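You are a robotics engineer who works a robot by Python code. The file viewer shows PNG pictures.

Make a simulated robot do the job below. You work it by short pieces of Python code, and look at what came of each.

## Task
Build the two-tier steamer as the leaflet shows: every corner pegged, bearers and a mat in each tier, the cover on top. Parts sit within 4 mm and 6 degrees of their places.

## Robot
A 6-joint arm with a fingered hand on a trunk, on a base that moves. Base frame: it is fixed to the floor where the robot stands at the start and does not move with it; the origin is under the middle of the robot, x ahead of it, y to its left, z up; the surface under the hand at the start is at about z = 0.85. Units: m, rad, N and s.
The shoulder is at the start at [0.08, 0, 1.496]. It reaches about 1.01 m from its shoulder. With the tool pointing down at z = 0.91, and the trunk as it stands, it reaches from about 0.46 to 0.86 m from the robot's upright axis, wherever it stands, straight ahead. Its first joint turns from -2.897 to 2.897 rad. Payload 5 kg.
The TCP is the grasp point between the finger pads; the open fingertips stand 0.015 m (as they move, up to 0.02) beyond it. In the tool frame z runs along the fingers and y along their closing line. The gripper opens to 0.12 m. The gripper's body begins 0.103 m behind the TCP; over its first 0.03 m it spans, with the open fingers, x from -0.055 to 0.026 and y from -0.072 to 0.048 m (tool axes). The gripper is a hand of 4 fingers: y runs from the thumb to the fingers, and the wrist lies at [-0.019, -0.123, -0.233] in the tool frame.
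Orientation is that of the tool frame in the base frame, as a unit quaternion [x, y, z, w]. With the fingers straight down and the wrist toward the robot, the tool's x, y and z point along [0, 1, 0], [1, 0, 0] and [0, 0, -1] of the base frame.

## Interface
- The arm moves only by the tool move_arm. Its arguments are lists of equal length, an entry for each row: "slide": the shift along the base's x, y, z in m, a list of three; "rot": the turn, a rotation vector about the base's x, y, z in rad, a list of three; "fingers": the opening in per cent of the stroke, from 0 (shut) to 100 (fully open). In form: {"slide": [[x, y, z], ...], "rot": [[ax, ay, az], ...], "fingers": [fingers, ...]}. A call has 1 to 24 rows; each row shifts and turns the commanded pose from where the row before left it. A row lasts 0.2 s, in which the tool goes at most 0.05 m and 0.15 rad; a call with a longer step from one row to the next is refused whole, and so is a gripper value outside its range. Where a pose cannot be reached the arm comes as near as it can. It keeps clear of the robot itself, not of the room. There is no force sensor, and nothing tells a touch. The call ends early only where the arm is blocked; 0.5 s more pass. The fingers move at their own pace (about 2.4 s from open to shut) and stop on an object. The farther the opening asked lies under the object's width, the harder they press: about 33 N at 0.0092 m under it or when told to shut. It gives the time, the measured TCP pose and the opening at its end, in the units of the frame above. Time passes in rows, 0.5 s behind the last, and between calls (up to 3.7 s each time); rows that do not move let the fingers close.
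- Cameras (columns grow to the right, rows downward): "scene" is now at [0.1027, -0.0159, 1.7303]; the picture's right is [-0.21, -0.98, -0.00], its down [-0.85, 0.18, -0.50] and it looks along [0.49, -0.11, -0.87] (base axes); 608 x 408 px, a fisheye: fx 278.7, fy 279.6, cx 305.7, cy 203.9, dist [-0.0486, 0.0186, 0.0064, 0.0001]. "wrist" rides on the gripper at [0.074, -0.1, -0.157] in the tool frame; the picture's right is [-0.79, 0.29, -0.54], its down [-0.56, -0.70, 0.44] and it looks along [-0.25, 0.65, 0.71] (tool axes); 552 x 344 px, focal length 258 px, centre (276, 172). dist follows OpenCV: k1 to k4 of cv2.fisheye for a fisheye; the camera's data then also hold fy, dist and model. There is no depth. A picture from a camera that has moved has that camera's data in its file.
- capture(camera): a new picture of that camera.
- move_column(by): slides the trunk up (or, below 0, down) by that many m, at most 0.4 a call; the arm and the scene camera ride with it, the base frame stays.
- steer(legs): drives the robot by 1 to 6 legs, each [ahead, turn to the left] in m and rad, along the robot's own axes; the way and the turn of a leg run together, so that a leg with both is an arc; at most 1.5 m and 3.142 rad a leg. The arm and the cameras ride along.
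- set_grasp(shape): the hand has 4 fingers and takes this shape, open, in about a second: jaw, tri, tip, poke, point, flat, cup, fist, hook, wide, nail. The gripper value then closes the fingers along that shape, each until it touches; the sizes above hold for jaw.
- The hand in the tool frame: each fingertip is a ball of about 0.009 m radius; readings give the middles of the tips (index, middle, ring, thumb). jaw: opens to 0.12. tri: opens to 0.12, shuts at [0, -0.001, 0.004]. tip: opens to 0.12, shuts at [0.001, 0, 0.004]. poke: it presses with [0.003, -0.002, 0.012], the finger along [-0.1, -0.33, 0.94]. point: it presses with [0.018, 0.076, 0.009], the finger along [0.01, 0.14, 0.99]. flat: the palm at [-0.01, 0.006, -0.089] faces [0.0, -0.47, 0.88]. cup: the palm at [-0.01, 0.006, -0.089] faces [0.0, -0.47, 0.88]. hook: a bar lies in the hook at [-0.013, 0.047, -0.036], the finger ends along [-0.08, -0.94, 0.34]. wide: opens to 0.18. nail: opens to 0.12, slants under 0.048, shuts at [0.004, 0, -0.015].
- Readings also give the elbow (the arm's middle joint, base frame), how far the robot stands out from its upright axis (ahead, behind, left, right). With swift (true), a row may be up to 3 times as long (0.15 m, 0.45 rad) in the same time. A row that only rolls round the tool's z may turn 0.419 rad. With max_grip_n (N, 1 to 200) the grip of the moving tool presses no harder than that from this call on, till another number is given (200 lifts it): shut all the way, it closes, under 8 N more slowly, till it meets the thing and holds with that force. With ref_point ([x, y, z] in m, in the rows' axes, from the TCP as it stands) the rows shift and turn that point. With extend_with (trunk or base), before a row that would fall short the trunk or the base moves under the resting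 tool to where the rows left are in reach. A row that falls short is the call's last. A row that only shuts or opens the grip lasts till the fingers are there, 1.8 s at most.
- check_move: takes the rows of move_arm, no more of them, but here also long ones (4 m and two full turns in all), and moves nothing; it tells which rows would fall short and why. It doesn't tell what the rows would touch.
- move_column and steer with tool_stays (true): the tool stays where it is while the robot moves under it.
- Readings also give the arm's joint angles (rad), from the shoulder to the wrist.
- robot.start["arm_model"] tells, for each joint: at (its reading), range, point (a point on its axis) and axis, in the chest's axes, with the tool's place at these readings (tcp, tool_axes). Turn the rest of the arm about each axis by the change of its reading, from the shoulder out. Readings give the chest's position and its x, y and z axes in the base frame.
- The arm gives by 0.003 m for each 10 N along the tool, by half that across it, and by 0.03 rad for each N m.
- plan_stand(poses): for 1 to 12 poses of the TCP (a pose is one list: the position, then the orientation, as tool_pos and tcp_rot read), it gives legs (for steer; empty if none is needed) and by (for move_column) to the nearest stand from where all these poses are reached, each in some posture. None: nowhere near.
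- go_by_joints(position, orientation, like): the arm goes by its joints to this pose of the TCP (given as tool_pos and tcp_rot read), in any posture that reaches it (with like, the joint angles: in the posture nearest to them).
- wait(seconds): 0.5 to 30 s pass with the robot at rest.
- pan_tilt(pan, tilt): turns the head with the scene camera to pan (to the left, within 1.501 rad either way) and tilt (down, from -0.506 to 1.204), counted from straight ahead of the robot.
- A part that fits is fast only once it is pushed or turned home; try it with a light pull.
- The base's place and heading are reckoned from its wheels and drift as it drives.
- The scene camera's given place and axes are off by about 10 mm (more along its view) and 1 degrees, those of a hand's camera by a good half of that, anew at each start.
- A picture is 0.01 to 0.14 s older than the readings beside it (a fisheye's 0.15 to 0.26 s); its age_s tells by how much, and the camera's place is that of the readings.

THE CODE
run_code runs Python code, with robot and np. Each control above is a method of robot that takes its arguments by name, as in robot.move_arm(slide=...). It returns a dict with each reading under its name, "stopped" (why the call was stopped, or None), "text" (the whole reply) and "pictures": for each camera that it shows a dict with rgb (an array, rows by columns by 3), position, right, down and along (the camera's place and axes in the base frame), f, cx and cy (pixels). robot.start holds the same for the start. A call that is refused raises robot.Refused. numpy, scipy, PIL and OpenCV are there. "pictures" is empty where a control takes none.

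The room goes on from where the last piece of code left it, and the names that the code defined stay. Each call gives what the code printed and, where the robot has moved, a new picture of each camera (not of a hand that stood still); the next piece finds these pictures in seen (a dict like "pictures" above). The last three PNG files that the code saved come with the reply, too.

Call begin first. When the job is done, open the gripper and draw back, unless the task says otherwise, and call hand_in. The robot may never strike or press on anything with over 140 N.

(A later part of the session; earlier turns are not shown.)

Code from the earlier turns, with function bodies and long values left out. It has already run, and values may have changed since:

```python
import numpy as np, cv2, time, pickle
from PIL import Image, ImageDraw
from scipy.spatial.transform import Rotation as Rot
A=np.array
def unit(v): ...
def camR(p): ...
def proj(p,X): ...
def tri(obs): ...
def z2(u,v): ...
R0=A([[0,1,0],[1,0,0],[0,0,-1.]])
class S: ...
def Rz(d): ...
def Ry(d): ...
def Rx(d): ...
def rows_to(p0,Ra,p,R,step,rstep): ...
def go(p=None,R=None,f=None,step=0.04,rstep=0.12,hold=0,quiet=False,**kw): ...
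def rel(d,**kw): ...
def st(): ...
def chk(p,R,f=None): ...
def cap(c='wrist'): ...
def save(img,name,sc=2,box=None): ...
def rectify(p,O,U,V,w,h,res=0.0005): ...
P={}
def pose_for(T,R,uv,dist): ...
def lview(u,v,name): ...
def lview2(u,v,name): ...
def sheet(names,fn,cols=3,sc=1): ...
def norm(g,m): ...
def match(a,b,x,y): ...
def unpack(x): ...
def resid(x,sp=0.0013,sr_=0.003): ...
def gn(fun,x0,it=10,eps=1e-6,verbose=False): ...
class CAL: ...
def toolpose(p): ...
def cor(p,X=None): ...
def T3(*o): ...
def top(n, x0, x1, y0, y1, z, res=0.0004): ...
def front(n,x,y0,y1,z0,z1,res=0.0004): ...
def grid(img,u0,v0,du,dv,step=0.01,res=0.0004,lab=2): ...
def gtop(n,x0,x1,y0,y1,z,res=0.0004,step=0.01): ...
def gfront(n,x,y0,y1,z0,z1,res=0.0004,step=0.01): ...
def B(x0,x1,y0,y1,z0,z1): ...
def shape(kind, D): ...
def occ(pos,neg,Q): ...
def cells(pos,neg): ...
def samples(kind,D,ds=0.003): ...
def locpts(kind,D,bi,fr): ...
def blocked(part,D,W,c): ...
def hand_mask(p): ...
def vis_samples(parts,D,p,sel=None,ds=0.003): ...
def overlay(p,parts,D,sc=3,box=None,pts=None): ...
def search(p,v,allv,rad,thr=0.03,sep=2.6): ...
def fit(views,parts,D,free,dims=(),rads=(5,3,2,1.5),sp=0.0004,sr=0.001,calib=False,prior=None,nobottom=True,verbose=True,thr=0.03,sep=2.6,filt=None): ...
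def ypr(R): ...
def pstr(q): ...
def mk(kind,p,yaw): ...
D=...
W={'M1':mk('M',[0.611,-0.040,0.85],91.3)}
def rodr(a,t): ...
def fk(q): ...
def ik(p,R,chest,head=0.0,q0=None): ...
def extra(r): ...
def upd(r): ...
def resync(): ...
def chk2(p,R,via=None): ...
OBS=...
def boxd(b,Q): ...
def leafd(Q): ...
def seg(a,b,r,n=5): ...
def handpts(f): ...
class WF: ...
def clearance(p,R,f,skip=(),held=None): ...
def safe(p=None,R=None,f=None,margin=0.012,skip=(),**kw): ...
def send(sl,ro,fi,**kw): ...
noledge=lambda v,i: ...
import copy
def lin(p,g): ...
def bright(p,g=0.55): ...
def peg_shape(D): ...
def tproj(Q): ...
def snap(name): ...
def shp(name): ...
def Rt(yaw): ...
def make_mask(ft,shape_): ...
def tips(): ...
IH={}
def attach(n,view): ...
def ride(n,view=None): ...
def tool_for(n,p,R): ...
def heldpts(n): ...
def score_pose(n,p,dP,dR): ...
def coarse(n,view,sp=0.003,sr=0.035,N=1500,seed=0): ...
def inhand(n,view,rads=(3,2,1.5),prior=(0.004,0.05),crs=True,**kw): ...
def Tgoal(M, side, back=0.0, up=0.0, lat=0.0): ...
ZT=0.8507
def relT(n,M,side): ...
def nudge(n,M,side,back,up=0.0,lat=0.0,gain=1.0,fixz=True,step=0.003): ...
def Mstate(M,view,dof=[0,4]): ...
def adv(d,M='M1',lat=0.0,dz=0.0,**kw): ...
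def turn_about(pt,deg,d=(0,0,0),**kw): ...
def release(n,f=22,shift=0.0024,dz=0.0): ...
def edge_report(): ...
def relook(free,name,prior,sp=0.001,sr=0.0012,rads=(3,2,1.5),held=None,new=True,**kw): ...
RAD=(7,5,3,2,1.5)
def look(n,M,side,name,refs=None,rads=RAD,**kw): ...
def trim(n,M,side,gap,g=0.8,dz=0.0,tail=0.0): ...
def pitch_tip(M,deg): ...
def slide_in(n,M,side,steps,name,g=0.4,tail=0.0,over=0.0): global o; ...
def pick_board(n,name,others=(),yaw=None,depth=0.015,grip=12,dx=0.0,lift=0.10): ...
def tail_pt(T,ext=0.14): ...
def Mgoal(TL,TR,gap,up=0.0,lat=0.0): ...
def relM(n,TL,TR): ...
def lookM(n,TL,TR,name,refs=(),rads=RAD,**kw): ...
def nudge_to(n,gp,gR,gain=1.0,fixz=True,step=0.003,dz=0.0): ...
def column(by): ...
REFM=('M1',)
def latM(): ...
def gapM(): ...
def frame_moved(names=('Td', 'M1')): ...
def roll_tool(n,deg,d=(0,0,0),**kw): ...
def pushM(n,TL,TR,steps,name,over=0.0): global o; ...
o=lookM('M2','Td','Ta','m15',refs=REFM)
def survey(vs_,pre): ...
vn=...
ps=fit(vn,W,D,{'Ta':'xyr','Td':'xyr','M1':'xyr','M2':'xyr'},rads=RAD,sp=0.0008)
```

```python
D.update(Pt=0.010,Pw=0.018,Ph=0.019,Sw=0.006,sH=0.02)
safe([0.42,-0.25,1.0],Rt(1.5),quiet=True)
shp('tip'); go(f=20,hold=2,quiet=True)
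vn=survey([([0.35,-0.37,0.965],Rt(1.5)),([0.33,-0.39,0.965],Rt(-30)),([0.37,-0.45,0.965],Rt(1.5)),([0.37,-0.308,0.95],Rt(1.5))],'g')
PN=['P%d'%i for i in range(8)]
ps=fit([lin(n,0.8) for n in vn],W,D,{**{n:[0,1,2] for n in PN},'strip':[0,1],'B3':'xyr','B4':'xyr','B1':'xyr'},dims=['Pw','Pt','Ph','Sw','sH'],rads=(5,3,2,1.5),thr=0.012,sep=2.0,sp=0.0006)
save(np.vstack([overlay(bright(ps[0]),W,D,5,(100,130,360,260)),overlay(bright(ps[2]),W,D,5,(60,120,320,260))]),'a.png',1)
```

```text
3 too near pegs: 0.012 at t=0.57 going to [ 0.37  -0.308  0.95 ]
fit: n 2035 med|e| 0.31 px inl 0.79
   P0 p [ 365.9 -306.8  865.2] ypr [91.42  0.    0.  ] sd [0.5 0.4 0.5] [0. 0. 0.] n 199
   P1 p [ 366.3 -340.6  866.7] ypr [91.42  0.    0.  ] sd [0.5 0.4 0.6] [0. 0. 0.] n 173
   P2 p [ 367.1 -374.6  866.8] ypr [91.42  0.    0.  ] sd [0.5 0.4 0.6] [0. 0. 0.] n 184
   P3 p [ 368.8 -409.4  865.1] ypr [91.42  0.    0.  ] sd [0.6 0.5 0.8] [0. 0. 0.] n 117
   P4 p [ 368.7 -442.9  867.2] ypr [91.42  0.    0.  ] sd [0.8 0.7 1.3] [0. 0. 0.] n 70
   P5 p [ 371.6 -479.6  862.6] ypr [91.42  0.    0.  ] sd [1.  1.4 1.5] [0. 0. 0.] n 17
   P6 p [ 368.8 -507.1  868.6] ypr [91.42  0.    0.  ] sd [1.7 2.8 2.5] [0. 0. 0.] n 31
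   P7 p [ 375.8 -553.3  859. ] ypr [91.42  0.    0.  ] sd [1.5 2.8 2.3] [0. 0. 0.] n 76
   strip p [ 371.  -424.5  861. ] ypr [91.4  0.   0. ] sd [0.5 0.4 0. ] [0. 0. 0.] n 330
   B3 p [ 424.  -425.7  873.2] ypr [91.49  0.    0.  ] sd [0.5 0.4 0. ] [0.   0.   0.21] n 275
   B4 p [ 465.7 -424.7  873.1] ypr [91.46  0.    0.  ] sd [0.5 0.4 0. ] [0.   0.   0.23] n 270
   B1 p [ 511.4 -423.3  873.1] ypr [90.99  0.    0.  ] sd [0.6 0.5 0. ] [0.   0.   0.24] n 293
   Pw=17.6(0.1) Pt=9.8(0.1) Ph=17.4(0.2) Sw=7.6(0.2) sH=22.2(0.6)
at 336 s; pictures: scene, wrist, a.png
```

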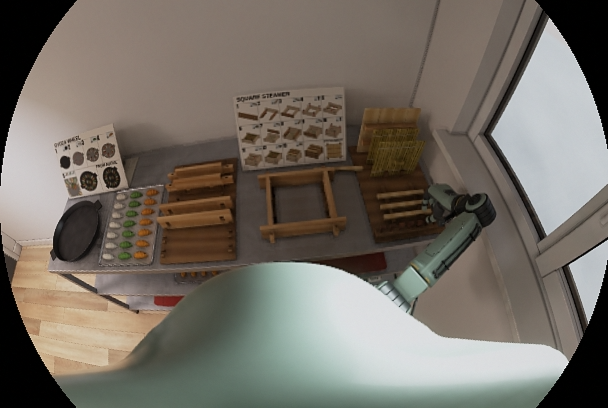

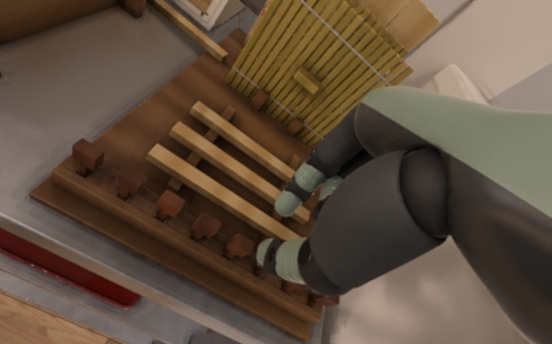

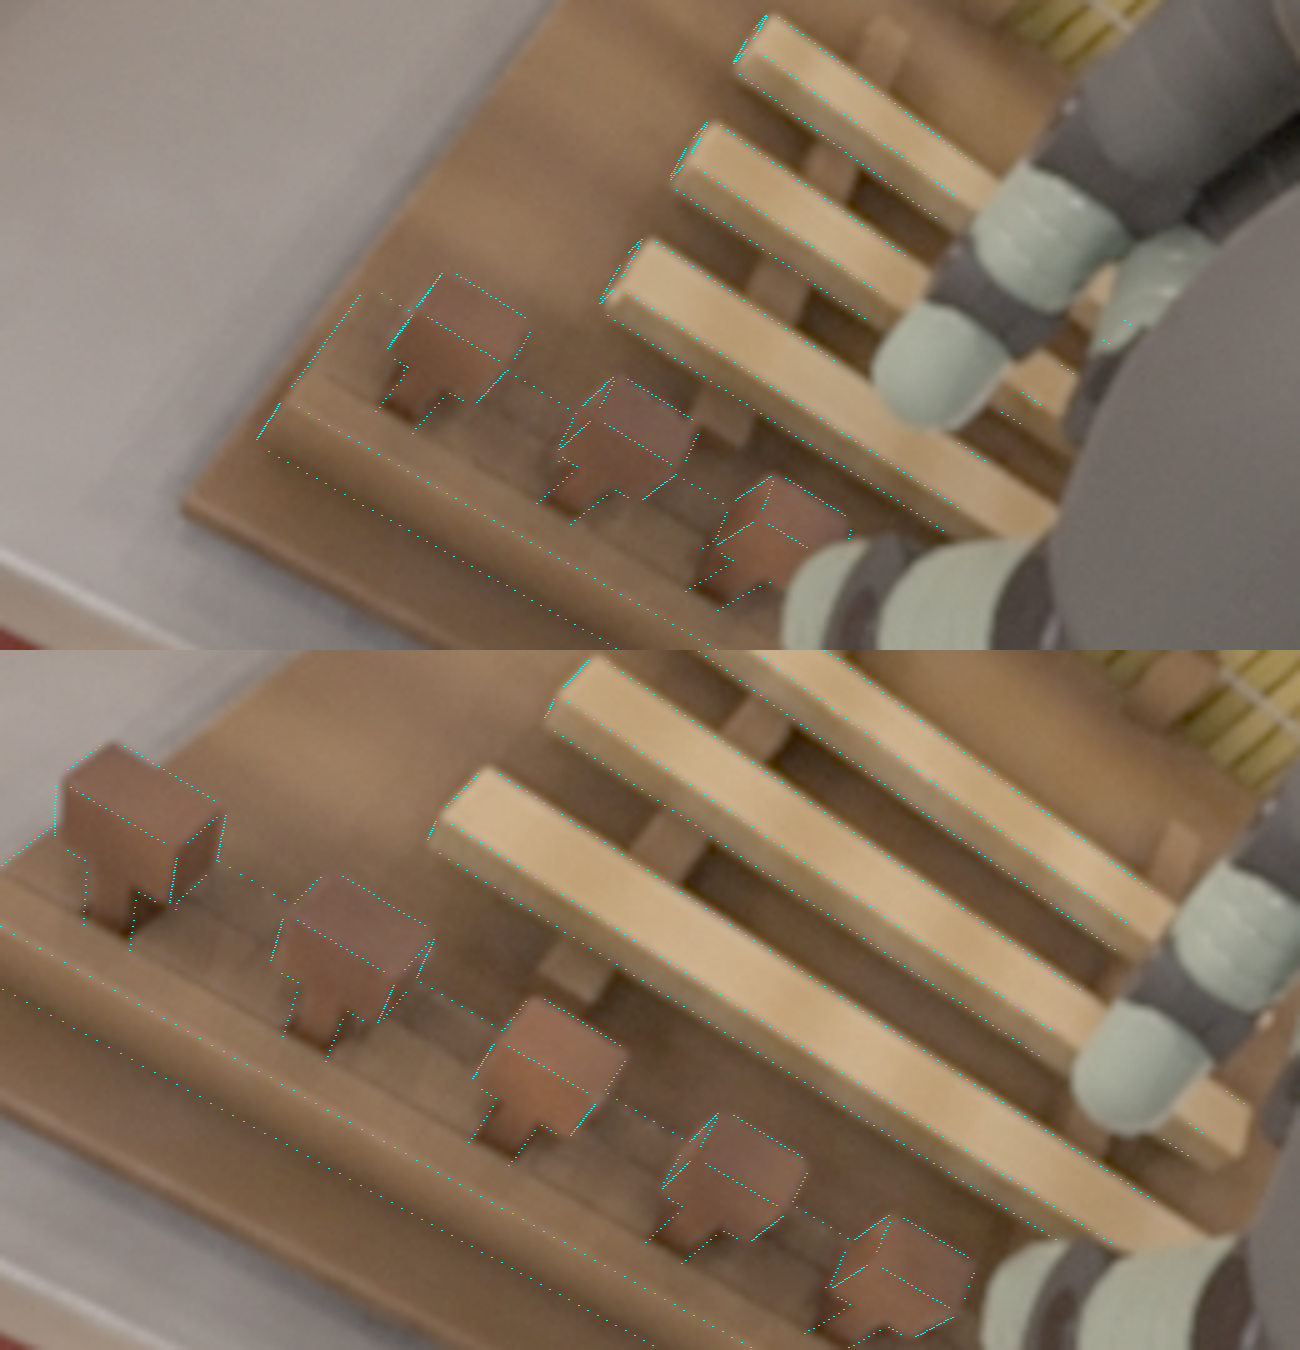

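```python
OBS['pegs']=B(0.355,0.385,-0.56,-0.29,0.85,0.922)
vn2=survey([([0.36,-0.38,0.97],Rt(-50)),([0.31,-0.32,0.965],Rt(-85)),([0.34,-0.40,0.965],Rt(-85))],'gg')
for i in range(8): W['P%d'%i]=mk('P',[0.3675+0.00084*i,-0.3066-0.034*i,0.863],91.42)
D.update(Pt=0.010,Pw=0.018,Ph=0.018,Sw=0.006,sH=0.026)
def chroma(n,k=3.0):
    q=dict(cor(n)); a=cv2.GaussianBlur(q['rgb'].astype(np.float32),(0,0),0.6); L=a.mean(2)+8
    q['lg']=np.stack([L*1.0,150*k*(a[...,0]-a[...,1])/(L+10)*0.5,150*k*(a[...,1]-a[...,2])/(L+10)*0.5],-1); return q
ps=fit([chroma(n) for n in vn+vn2],W,D,{**{n:[0,1,2] for n in PN[:6]},'B3':'','B4':'','B1':''},dims=['Pw','Pt','Ph','Sw'],rads=(5,3,2,1.5),thr=0.012,sep=2.0,sp=0.0006)
sheet([overlay(bright(ps[i]),W,D,4,b) for i,b in [(1,(80,140,300,290)),(3,(90,150,310,300)),(4,(120,130,340,280)),(5,(90,160,310,310))]],'a.png',2)
```

```text
fit: n 3698 med|e| 0.34 px inl 0.79
   P0 p [ 368.1 -305.7  860.5] ypr [91.42  0.    0.  ] sd [0.1 0.1 0.3] [0. 0. 0.] n 338
   P1 p [ 369.2 -340.9  861.2] ypr [91.42  0.    0.  ] sd [0.1 0.1 0.3] [0. 0. 0.] n 372
   P2 p [ 370.1 -375.5  861.3] ypr [91.42  0.    0.  ] sd [0.1 0.2 0.3] [0. 0. 0.] n 359
   P3 p [ 371.3 -410.6  860.7] ypr [91.42  0.    0.  ] sd [0.1 0.2 0.3] [0. 0. 0.] n 275
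   P4 p [ 372.2 -445.6  860.3] ypr [91.42  0.    0.  ] sd [0.1 0.3 0.4] [0. 0. 0.] n 181
   P5 p [ 373.2 -480.7  860. ] ypr [91.42  0.    0.  ] sd [0.2 0.6 0.6] [0. 0. 0.] n 116
   B3 p [ 424.  -425.7  873.2] ypr [91.49  0.    0.  ] sd [0. 0. 0.] [0. 0. 0.] n 639
   B4 p [ 465.7 -424.7  873.1] ypr [91.46  0.    0.  ] sd [0. 0. 0.] [0. 0. 0.] n 708
   B1 p [ 511.4 -423.3  873.1] ypr [90.99  0.    0.  ] sd [0. 0. 0.] [0. 0. 0.] n 710
   Pw=18.3(0.1) Pt=9.6(0.1) Ph=18.9(0.2) Sw=6.3(0.3)
at 341 s; pictures: scene, wrist, a.png
```

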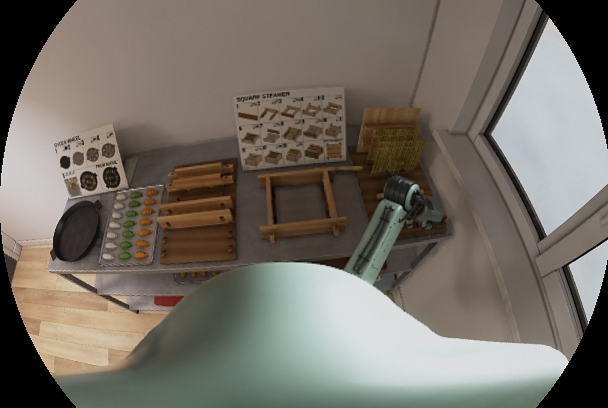

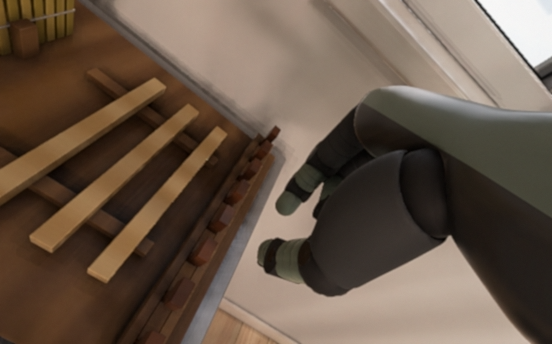

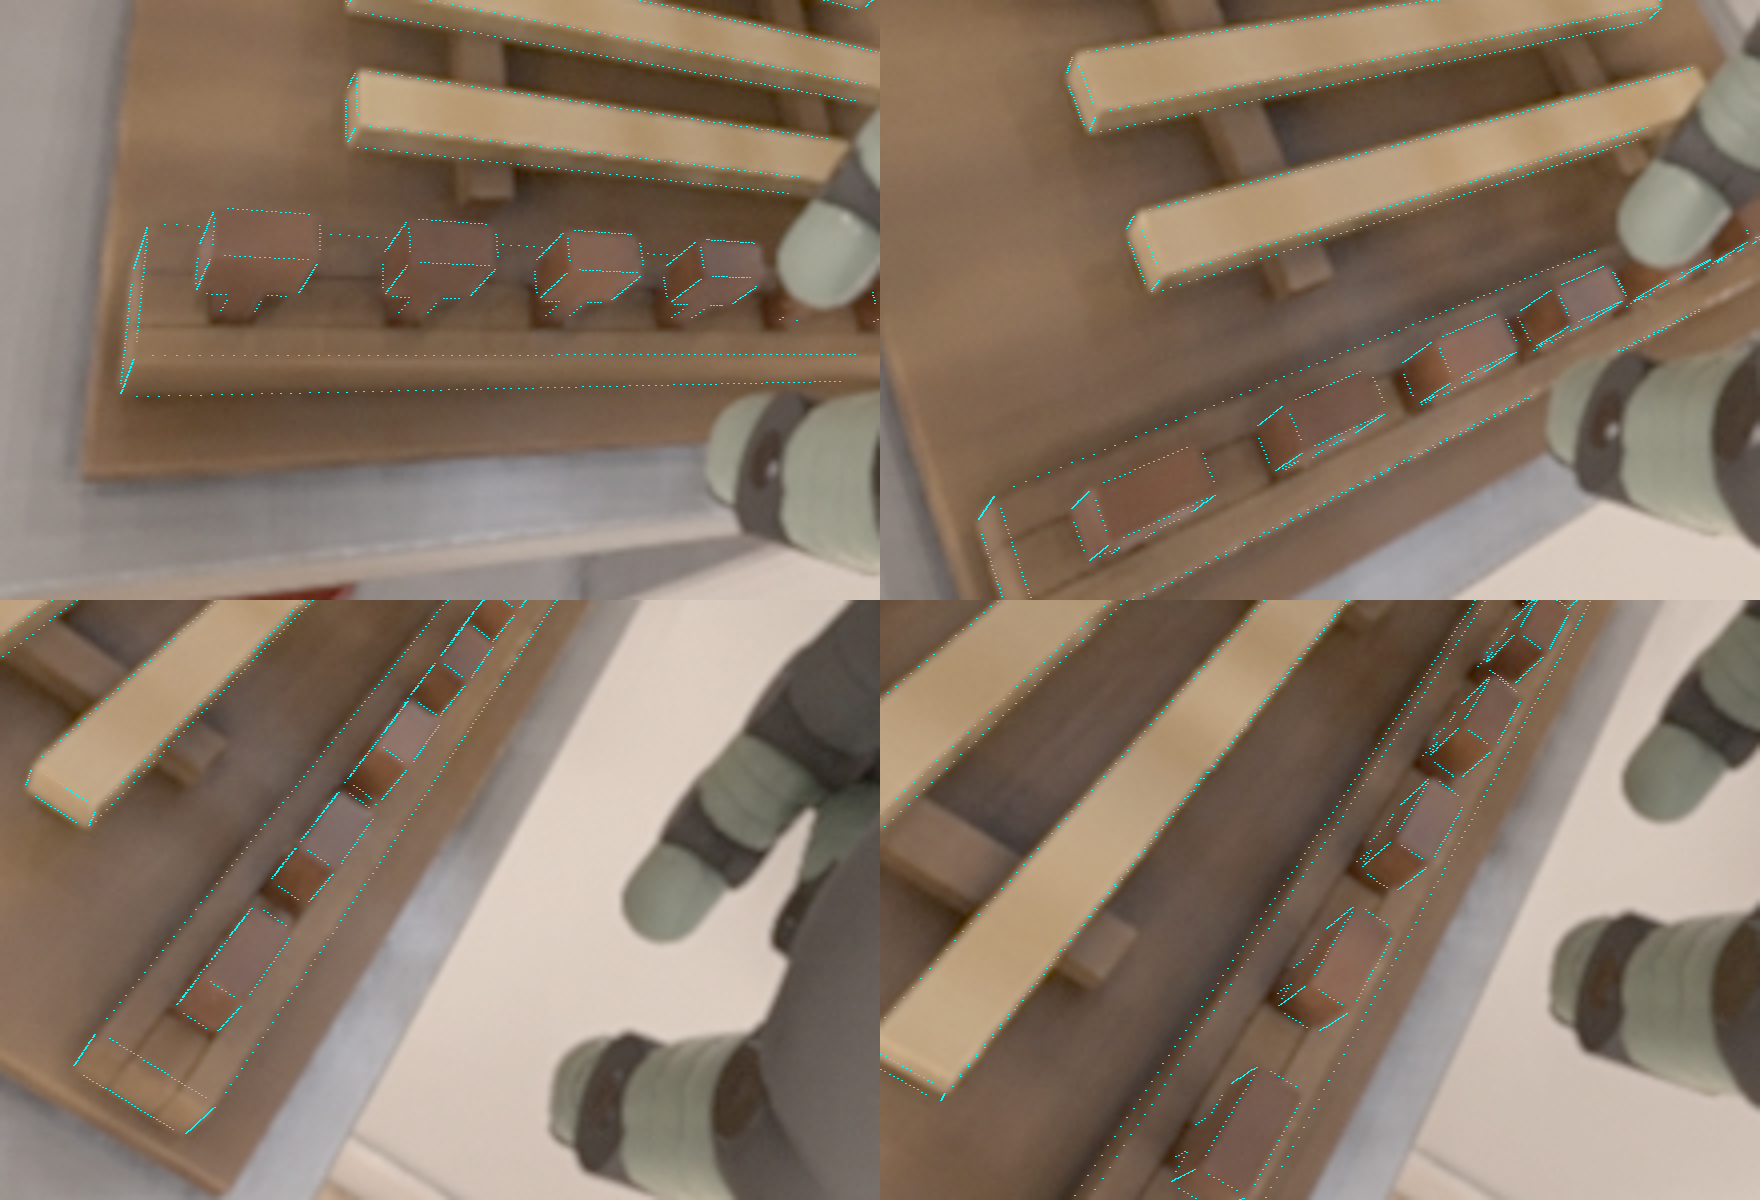

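```python
for i in range(8): W['P%d'%i]=mk('P',[0.3683+0.00093*i,-0.3057-0.035*i,0.8608],91.42)
D.update(Pt=0.010,Pw=0.018,Ph=0.019,Sw=0.006,sH=0.02)
Rg=Rt(1.42)
safe([0.368,-0.34,0.97],Rg,quiet=True,max_grip_n=8)
pg=W['P0']['p']+[0,0,0.055-0.007+0.004]+Rg@A([-0.0005,0.0005,0])
safe(pg+[0,0,0.03],Rg,f=18,hold=1,skip=('pegs',)); print(tips()[[0,3]])
go(pg,step=0.008,hold=1); snap('p0a'); print(tips()[[0,3]])
go(f=0,max_grip_n=8,hold=2); print(S.ft[[0,3]]); snap('p0b'); attach('P0','p0b'); print(IH['P0'][0])
rel([0,0,0.035],step=0.005,hold=1); print(S.ft[[0,3]]); snap('p0c')
safe([0.37,-0.24,0.96],hold=2,skip=('pegs',)); snap('p0d')
ims=[]
for n in ['p0b','p0c','p0d']:
    ride('P0',n); ims.append(overlay(bright(cor(n),0.7),{'P0':W['P0']},D,9,(225,195,300,275)))
ims2=[np.asarray(Image.fromarray(bright(P[n],0.7)['rgb']).crop((225,195,300,275)).resize((675,720),Image.BICUBIC)) for n in ['p0b','p0c','p0d']]
sheet(ims+ims2,'a.png',3,0.8)
```

```text
t 344.9 p [ 0.3682 -0.3067  0.9439] err mm [-0.6 -0.5  1.1] rot err deg [ 0.45  0.09 -0.03] w 0.0206
[[ 0.3886 -0.3052  0.9396]
 [ 0.3473 -0.3077  0.9392]]
t 346.0 p [ 0.3681 -0.3061  0.912 ] err mm [-0.7  0.1 -0.8] rot err deg [ 0.29  0.25 -0.03] w 0.0206
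[[ 0.3885 -0.3046  0.9077]
 [ 0.3472 -0.3071  0.9074]]
t 347.5 p [ 0.368  -0.3063  0.9122] err mm [-0.8 -0.1 -0.6] rot err deg [0.36 0.17 0.05] w 0.0062
[[ 0.0034  0.0091  0.0042]
 [ 0.     -0.0117  0.0026]]
[-0.0002 -0.002   0.0513]
t 349.3 p [ 0.3695 -0.3069  0.9455] err mm [ 0.7 -0.7 -2.3] rot err deg [0.36 0.17 0.05] w 0.0056
[[ 0.0028  0.0076  0.004 ]
 [-0.0004 -0.0112  0.0031]]
t 350.3 p [ 0.3697 -0.2372  0.9585] err mm [-0.3  2.8 -1.5] rot err deg [ 0.21  0.17 -0.12] w 0.005
at 350 s; pictures: scene, wrist, a.png
```

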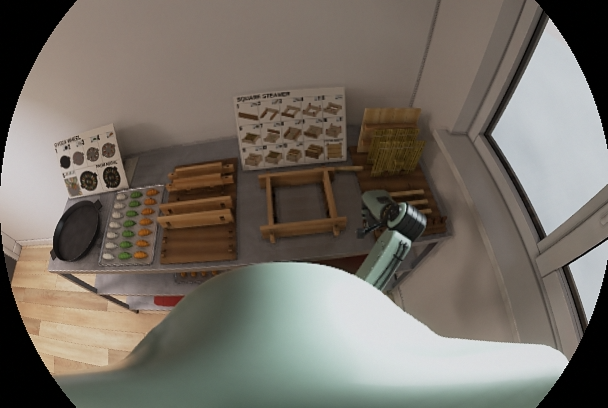

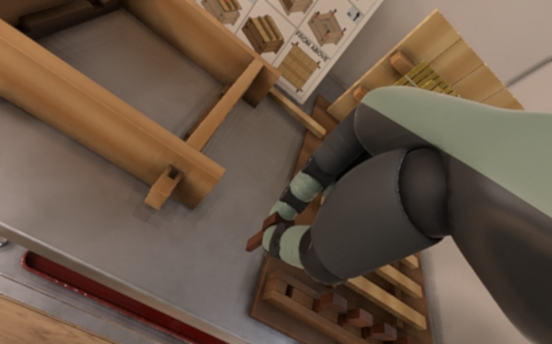

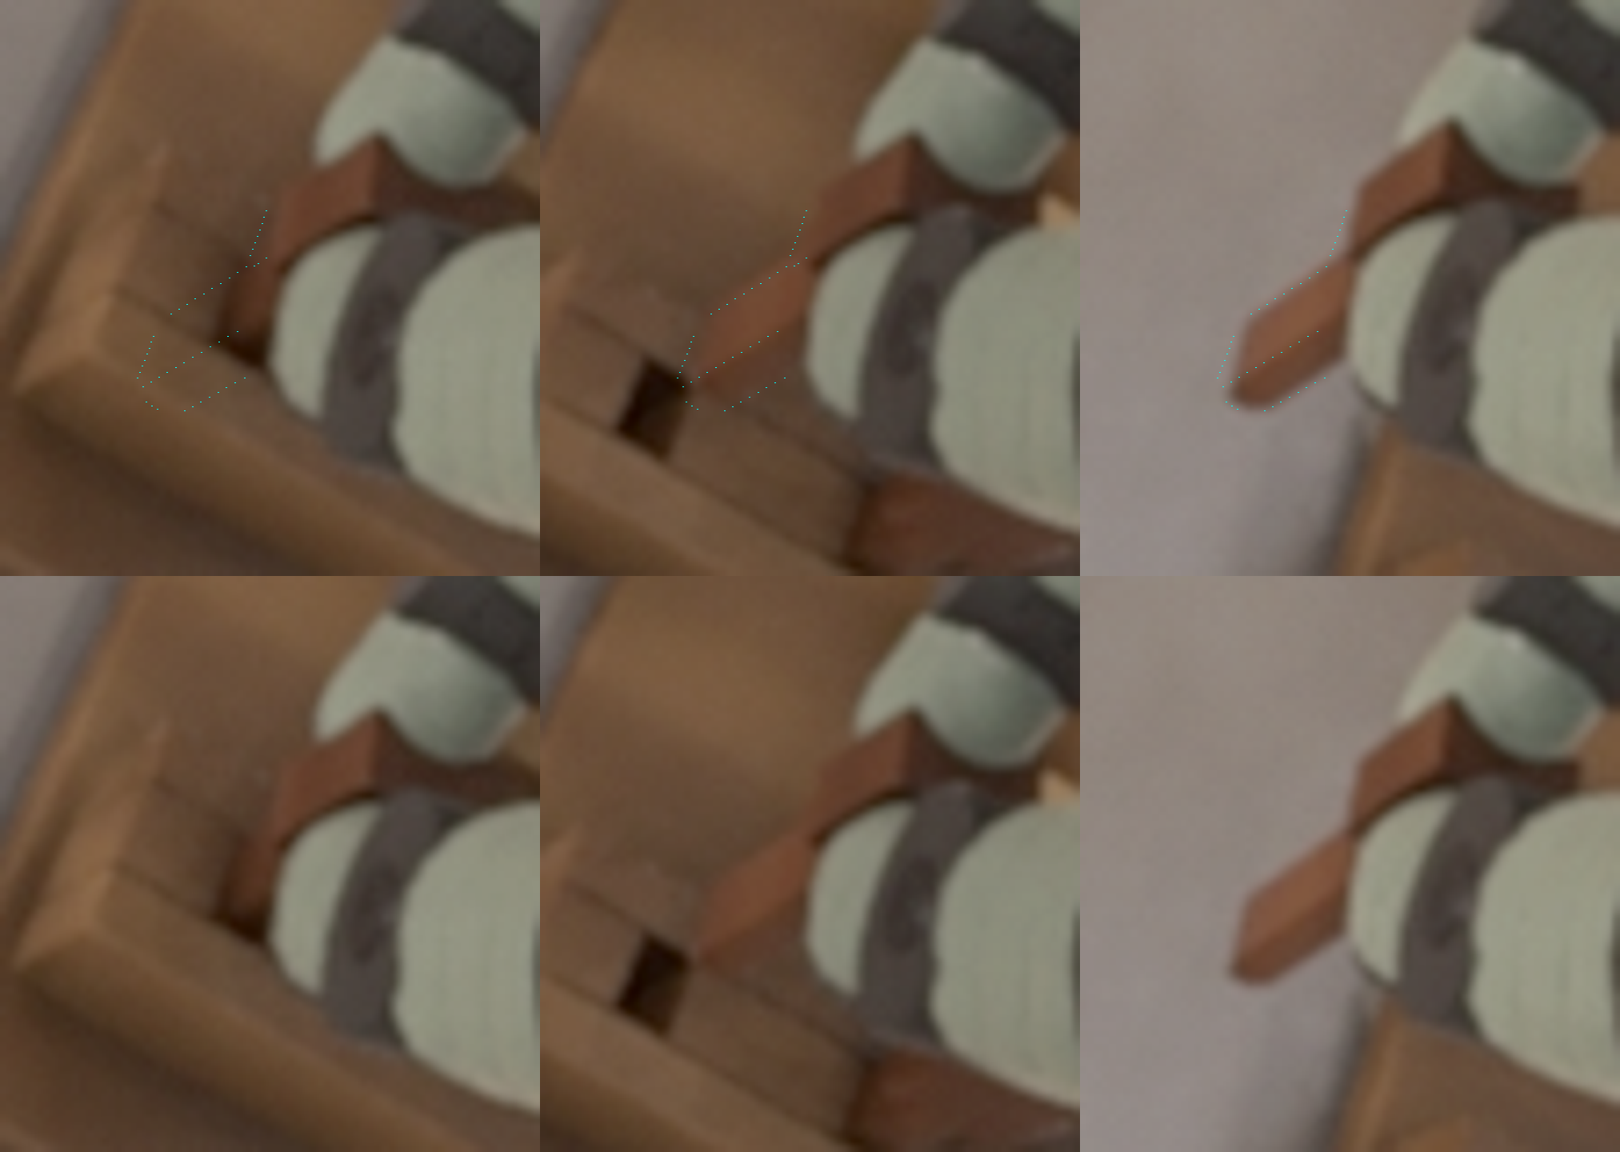

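```python
def peg_mask(p):
    m=np.zeros((344,552),np.uint8); ft=p['ft']
    def circ(Q,r,pad=1.8):
        u,s=tproj(Q); a=np.linspace(0,6.28,24); return u+(r*s+pad)*np.stack([np.cos(a),np.sin(a)],1)
    def hull(*a): cv2.fillConvexPoly(m,cv2.convexHull(np.round(np.vstack(a)).astype(np.int32)),1)
    a=cv2.GaussianBlur(p['rgb'].astype(np.float32),(0,0),0.5)
    green=((a[...,1]-a[...,0])>-4)
    u,s=tproj(ft[3]); yy,xx=np.mgrid[:344,:552]
    hull(circ(ft[3]+[0,-0.008,-0.014],0.0095,1),circ(ft[3]+[0,-0.018,-0.045],0.012))
    th=(green&(np.hypot(xx-u[0],yy-u[1])<0.009*s+4)).astype(np.uint8)
    ys,xs=np.nonzero(th); keep=(ys>u[1]-0.009*s-1)&(np.hypot(xs-tproj(ft[0])[0][0],ys-tproj(ft[0])[0][1])>12.5)
    if keep.sum()>10: hull(np.c_[xs,ys][keep],circ(ft[3]+[0,-0.008,-0.014],0.0095,0))
    m=cv2.dilate(m,np.ones((3,3),np.uint8))>0
    big=make_mask(ft,'tip'); zone=(np.hypot(xx-272,yy-228)<24)|((xx<275)&(np.hypot(xx-262,yy-243)<24))
    return np.where(zone,m,big)
def pegview(n):
    p=P[n]; p['hm']=peg_mask(p); q=dict(cor(n)); a=cv2.GaussianBlur(q['rgb'].astype(np.float32),(0,0),0.45); L=255*(a.mean(2)/255)**1.3
    q['lg']=np.stack([L*1.6,1.3*(a[...,0]-a[...,1]),1.3*(a[...,1]-a[...,2])],-1); return q
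IH0=copy.deepcopy(IH['P0'])
for dims in([],['PL'],['PL','Sw','Ph','Pt','Pw']):
    IH['P0']=copy.deepcopy(IH0); ride('P0','p0d'); D2=dict(D); Wp={'P0':W['P0']}
    ps=fit([pegview('p0d')],Wp,D2,{'P0':'all'},dims=dims,rads=(3,2,1.5,1.5),sp=1e-6,sr=1e-6,nobottom=False,prior={'P0':(0.002,0.12)},sep=2.0)
    q=cor('p0d'); c=W['P0']['p']+W['P0']['R']@A([0,0,D2['PL']-0.007]); print('   pinch pt in tool',q['tR'].T@(c-q['tp'])*1e3)
    if not dims or dims==['PL']: ims.append(overlay(bright(ps[0],0.7),Wp,D2,12,(235,200,300,265)))
a=P['p0d']['rgb'].copy(); a[P['p0d']['hm']]//=2
sheet(ims[-2:]+[np.asarray(Image.fromarray(a).crop((235,200,300,265)).resize((780,780),Image.NEAREST))],'a.png',3,0.75)
```

```text
fit: n 65 med|e| 0.12 px inl 0.85
   P0 p [ 371.5 -238.5  908. ] ypr [93.16  0.64  2.7 ] sd [0.9 0.6 1.7] [0.37 0.88 1.36] n 65
   pinch pt in tool [-0.1632  3.2025  3.06  ]
fit: n 53 med|e| 0.20 px inl 0.79
   P0 p [ 371.8 -238.6  907.9] ypr [93.29  0.84  1.8 ] sd [0.9 0.6 1.6] [1.06 1.96 2.09] n 53
   PL=55.4(2.3)
   pinch pt in tool [-0.1391  2.7657  2.7785]
fit: n 67 med|e| 0.08 px inl 0.91
   P0 p [ 371.3 -238.4  907.9] ypr [92.17  0.91  3.33] sd [0.9 0.6 1.7] [1.44 1.99 2.18] n 67
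   PL=54.6(2.5) Sw=5.7(0.3) Ph=18.8(1.0) Pt=10.6(0.6) Pw=17.0(0.6)
   pinch pt in tool [0.0993 3.4686 3.5959]
at 350 s; pictures: a.png
```

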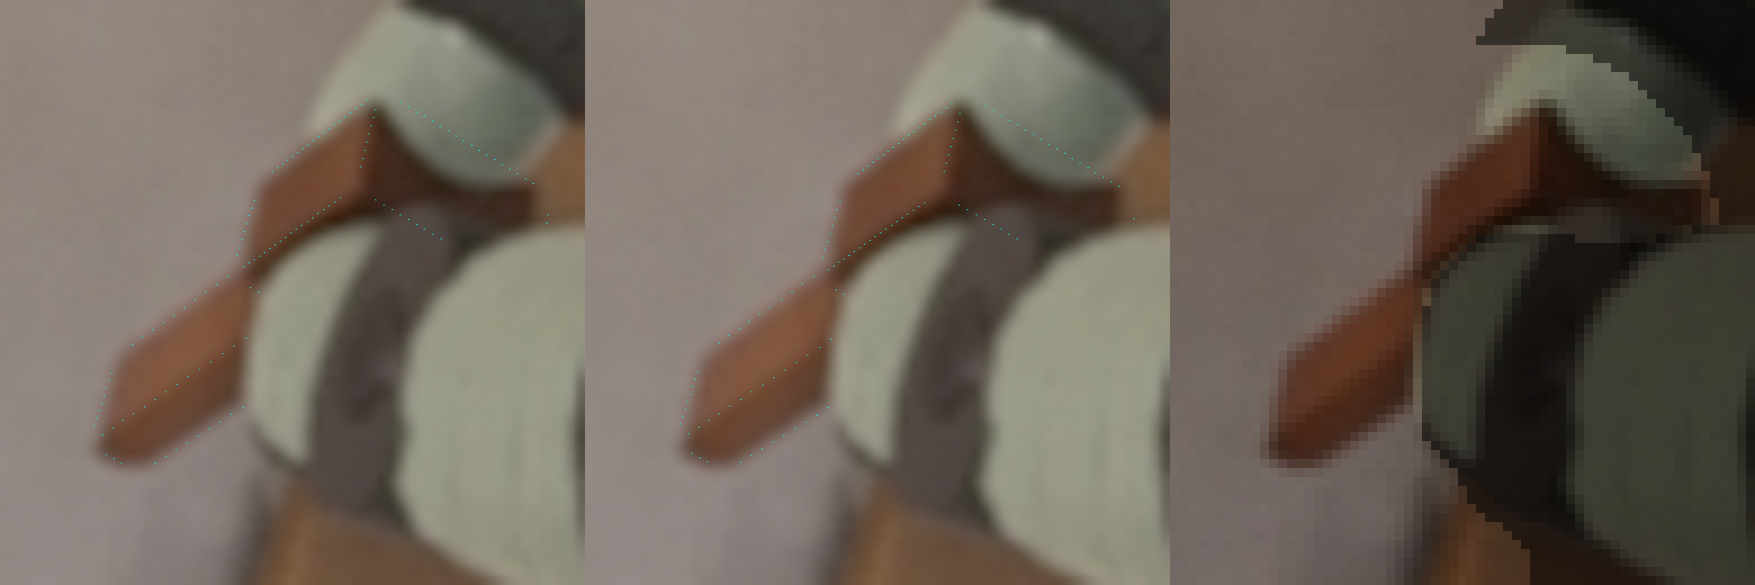

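```python
def draw_peg(n,part,sc=12,box=(235,195,305,270),g=0.7):
    q=dict(cor(n)) if isinstance(n,str) else dict(n); q['hm']=np.zeros((344,552),bool)
    im=Image.fromarray(overlay(bright(q,g),part,D,sc,box)); d=ImageDraw.Draw(im)
    for t in q['ft'][[0,3]]:
        u,s=tproj(t); u=(u+0.5-A(box[:2]))*sc; r=0.009*s*sc; d.ellipse((u[0]-r,u[1]-r,u[0]+r,u[1]+r),outline=(255,0,0))
    return np.asarray(im)
Pr=mk('P',[0.3683,-0.3057,0.8608],91.42)
sheet([draw_peg('p0a',{'P0':Pr,'strip':W['strip']}),draw_peg('p0b',{'P0':Pr,'strip':W['strip']})],'a.png',2,1)
for n in ['p0a','p0b','p0c','p0d']: print(n,cor(n)['tp'],P[n]['ft'][[0,3]].ravel())
```

```text
p0a [ 0.3678 -0.3057  0.912 ] [ 0.001   0.0202  0.0053 -0.0005 -0.0211  0.0036]
p0b [ 0.3678 -0.3058  0.9122] [ 0.0034  0.0091  0.0042  0.     -0.0117  0.0026]
p0c [ 0.3694 -0.3063  0.945 ] [ 0.0028  0.0076  0.004  -0.0004 -0.0112  0.0031]
p0d [ 0.3704 -0.2377  0.9589] [ 0.0018  0.009   0.0043  0.0004 -0.0107  0.0022]
at 350 s; pictures: a.png
```

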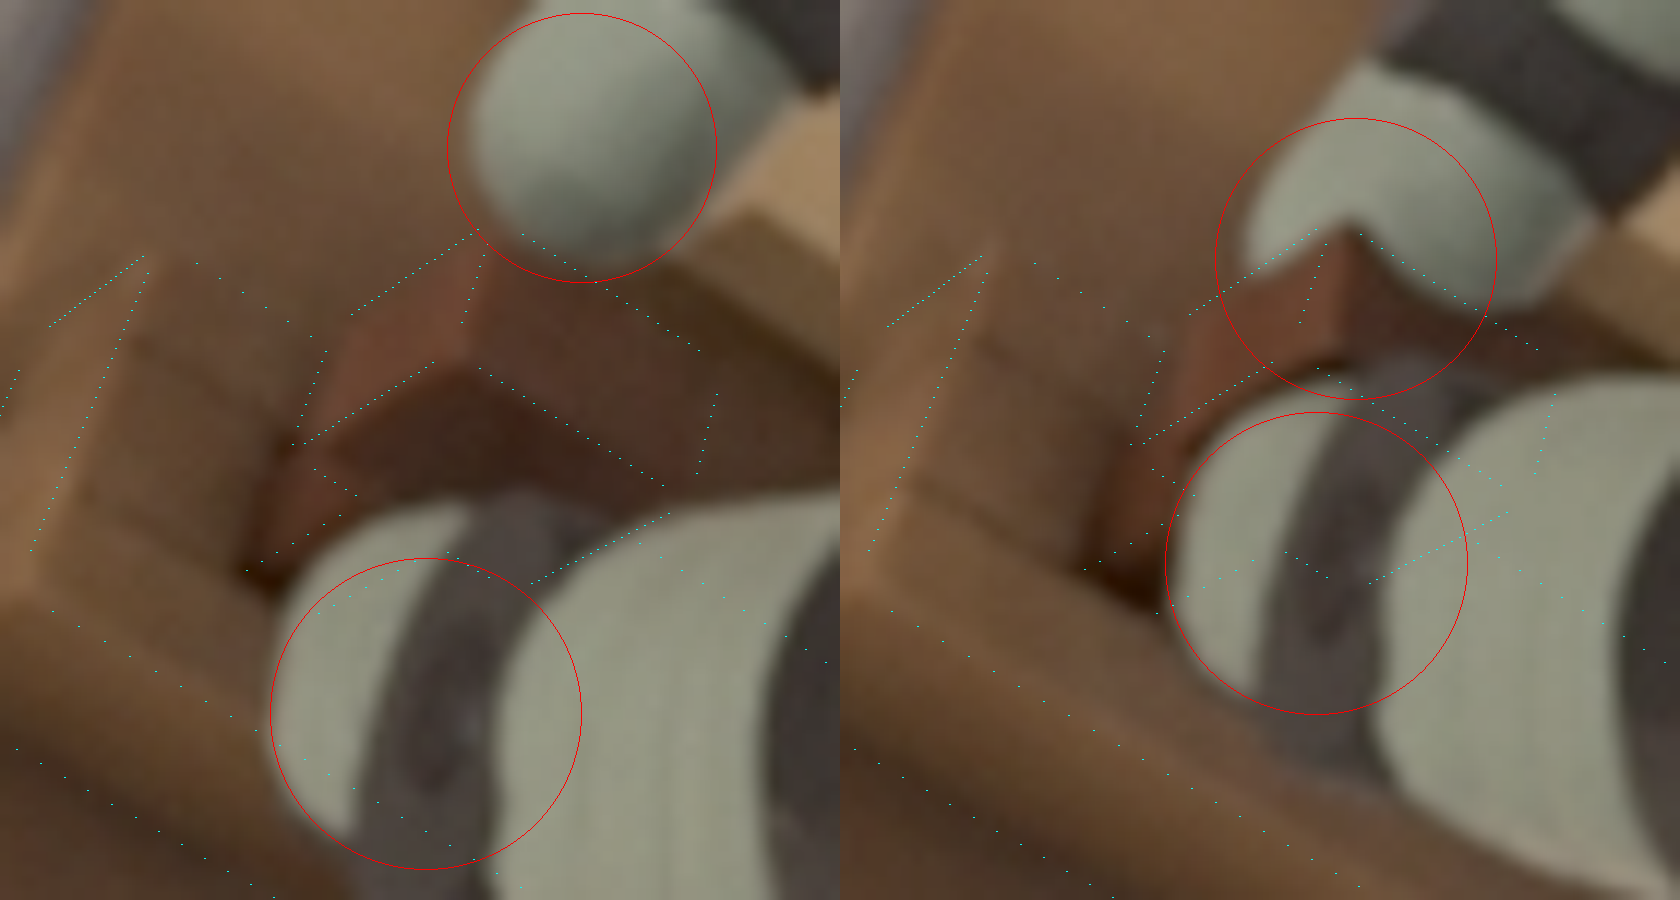

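```python
def peg_fit(n,view,prior=(0.0012,0.06),rads=(3,2,1.5,1.5),others=None,verbose=True):
    ride(n,view); Wp={n:W[n],**({k:W[k] for k in others} if others else {})}
    ps=fit([pegview(view)],Wp,D,{n:'all'},rads=rads,sp=1e-6,sr=1e-6,nobottom=False,prior={n:prior},sep=2.0,verbose=False)
    attach(n,view); c=IH[n][0]+IH[n][1]@A([0,0,D['PL']-0.007])
    if verbose: print('   peg med %.2f n %d tip'%(np.median(abs(fit.e)),len(fit.e)),np.round(IH[n][0]*1e3,1),'head',np.round(c*1e3,1),'world ypr',np.round(ypr(W[n]['R']),1),'uv tip',np.round(proj(ps[0],W[n]['p']),2))
    return ps[0]
q=peg_fit('P0','p0d')
go(f=0,max_grip_n=4,hold=4); print(S.ft[[0,3]].ravel()); snap('p0e'); q=peg_fit('P0','p0e')
def hole(T,front):
    t=W[T]; ex=t['R'][:,0]; ex=ex*(1 if (ex[0]<0)==front else -1); return t['p']+t['R']@A([0,0,0.05])+ex*0.118
print(hole('Ta',True),hole('Td',True),hole('Ta',False),hole('Td',False))
hp=hole('Ta',True); gR=Rz(ypr(W['Ta']['R'])[0]%180+90)
tp,tR=tool_for('P0',hp+[-0.012,0,0.03],gR); print(tp,ypr(tR@R0.T))
safe([0.37,-0.22,0.985],quiet=True,step=0.02)
safe(tp,tR,step=0.02,hold=2); snap('p0f'); q2=peg_fit('P0','p0f')
sheet([draw_peg(q,{'P0':W['P0']}) if False else draw_peg('p0e',{}),draw_peg(q2,{'P0':W['P0'],'Ta':W['Ta'],'M2':W['M2']})],'a.png',2,1)
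```

```text
peg med 0.24 n 64 tip [-0.7 -1.8 51. ] head [-0.2  2.9  3.2] world ypr [92.6  0.3  2.8] uv tip [248.19 245.73]
t 351.5 p [ 0.3697 -0.2368  0.9588] err mm [-0.3  3.2 -1.2] rot err deg [0.36 0.17 0.05] w 0.0051
[ 0.002   0.0097  0.0048  0.     -0.0124  0.0028]
   peg med 0.15 n 68 tip [-0.3 -1.  51.1] head [-0.1  2.7  3.2] world ypr [92.8 -0.1  1.5] uv tip [248.18 244.71]
[ 0.3948 -0.152   0.9007] [0.3894 0.0583 0.9007] [ 0.6307 -0.1455  0.9007] [0.6253 0.0645 0.9007]
[ 0.3799 -0.1519  0.9817] [ 0.1421 -4.3758  0.2652]
t 353.7 p [ 0.3822 -0.1508  0.9821] err mm [2.3 1.1 0.4] rot err deg [0.05 0.16 0.17] w 0.0051
   peg med 0.14 n 67 tip [-0.6 -0.4 51. ] head [0.  2.6 3.1] world ypr [92.3  0.4 -0.6] uv tip [248.73 244.29]
at 354 s; pictures: scene, wrist, a.png
```

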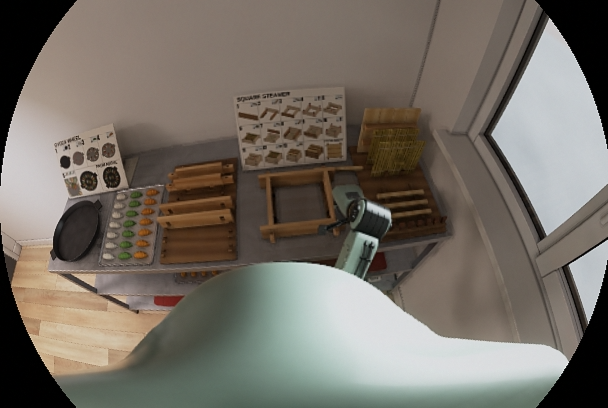

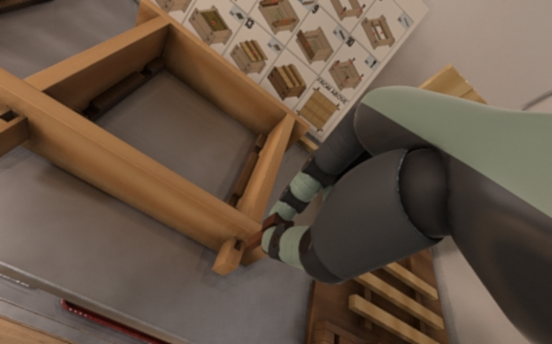

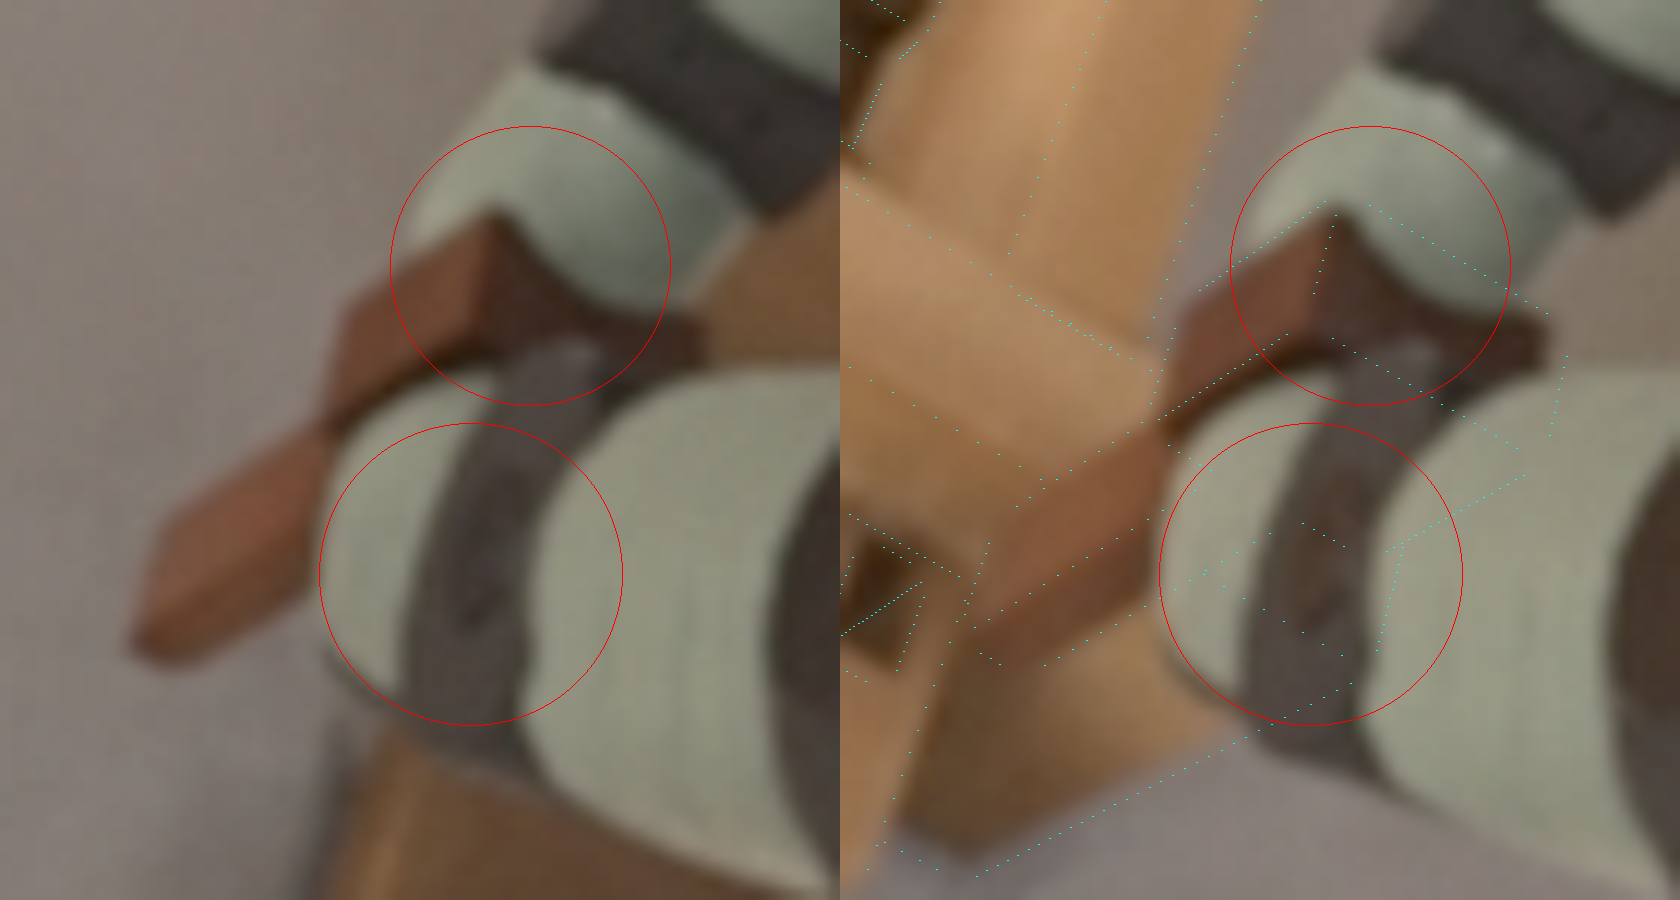

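```python
def look_peg(n,T,front,name,refs,new=True,fitpeg=True):
    if new: snap(name)
    p=P[name]; p['hm']=peg_mask(p); ride(n,name)
    # camera from the frame, with the peg as an occluder
    q0=dict(cor(name)); q0['hm']=make_mask(p['ft'],'tip')
    Wr={k:W[k] for k in refs}; Wr[n]=W[n]
    q=fit([q0],Wr,D,{k:'' for k in refs},rads=RAD,sp=0.001,sr=0.0012,verbose=False)[0]; med=np.median(abs(fit.e)); dv=fit.dv[0].copy()
    Rc=camR(q); Rc0=Rc@Rot.from_rotvec(CAL.X[3:]).as_matrix().T; tR=Rc0@CAL.MR.T; tp=q['position']-Rc0@CAL.X[:3]-tR@CAL.MP; S.tp,S.tR=tp,tR
    pv=pegview(name); pv.update(position=q['position'],right=q['right'],down=q['down'],along=q['along'],tp=tp,tR=tR)
    W[n]['p']=tp+tR@IH[n][0]; W[n]['R']=tR@IH[n][1]; k=0
    if fitpeg:
        if fit([pv],Wr,D,{n:'all'},rads=(2.5,1.5,1.5),sp=1e-6,sr=1e-6,nobottom=False,prior={n:(0.0008,0.03)},sep=2.0,verbose=False) is not None:
            k=len(fit.e)
            ih=(tR.T@(W[n]['p']-tp),tR.T@W[n]['R'])
            # keep the depth from the grasp: slide along the line of sight to the same tool z
            cam=CAL.MP+CAL.MR@CAL.X[:3]; ry=ih[0]-cam; ry/=ry[2]; IH[n]=(ih[0]+ry*(S.pegz-ih[0][2]),ih[1])
            W[n]['p']=tp+tR@IH[n][0]
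    hp=hole(T,front); Rm=Rz(ypr(W[T]['R'])[0]%180 if ypr(W[T]['R'])[0]%180<90 else ypr(W[T]['R'])[0]%180-180)
    d=Rm.T@(W[n]['p']-hp); r=unit(W[n]['p']-q['position']); r=Rm.T@r/-r[2]; e=d+r*d[2]; a=ypr(Rm.T@W[n]['R'])-[90,0,0]
    print('  ',name,'med %.2f'%med,'dcam',np.round(dv[:3]*1e3,1),'| tip-hole',np.round(d*1e3,2),'along sight',np.round(e[:2]*1e3,2),'ypr',np.round(a,1),'n',k,'tip in hand',np.round(IH[n][0]*1e3,1),'tool-cmd',np.round((tp-S.cp)*1e3,1))
    S.pv=pv; return dict(d=d,e=e,r=r,a=a,Rm=Rm,hp=hp)
def peg_to(n,o,d,g=0.85,rot=True,step=0.003):
    # move the tip to hole + d (frame axes), making the peg upright
    gR=o['Rm']@Rz(90); rv=Rot.from_matrix(gR@W[n]['R'].T).as_rotvec()*(0.7 if rot else 0); dR=Rot.from_rotvec(rv).as_matrix()
    c=W[n]['p']; mv=o['Rm']@(A(d)-o['d']); mv=mv*A([g,g,1]) if np.linalg.norm(mv[:2])<0.003 else mv
    go(S.cp+c+mv+dR@(S.tp-c)-S.tp,dR@S.cR,step=step,rstep=0.02,hold=1,quiet=True)
def show_peg(n,refs,sc=12,box=(225,205,290,275)):
    return overlay(bright(S.pv,0.7),{k:W[k] for k in tuple(refs)+(n,)},D,sc,box)
S.pegz=0.0511; FR=('M1','M2','Ta','Td')
o=look_peg('P0','Ta',True,'p1',FR)
peg_to('P0',o,-o['r']*0.008,step=0.006); o=look_peg('P0','Ta',True,'p2',FR); i1=show_peg('P0',FR)
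peg_to('P0',o,-o['r']*0.003); o=look_peg('P0','Ta',True,'p3',FR); i2=show_peg('P0',FR)
sheet([i1,i2],'a.png',2)
```

```text
p1 med 0.22 dcam [-1.4  0.1 -0.4] | tip-hole [-10.53   0.56  29.42] along sight [  6.   -10.86] ypr [ 0.9  0.5 -0.6] n 68 tip in hand [-0.7 -0.3 51.1] tool-cmd [ 0.9  0.6 -0.6]
   p2 med 0.21 dcam [-0.6  0.4 -0.5] | tip-hole [-5.04  2.79  7.35] along sight [-1.05 -0.04] ypr [-0.1 -0.2  0.3] n 64 tip in hand [-0.5 -0.8 51.1] tool-cmd [ 0.8 -0.1 -1.2]
   p3 med 0.21 dcam [-0.8 -0.3 -0.1] | tip-hole [-1.18  1.76  4.78] along sight [ 1.43 -0.1 ] ypr [-0.3  0.4 -0.5] n 65 tip in hand [-0.9 -0.3 51.1] tool-cmd [0.9 0.9 0.6]
at 356 s; pictures: scene, wrist, a.png
```

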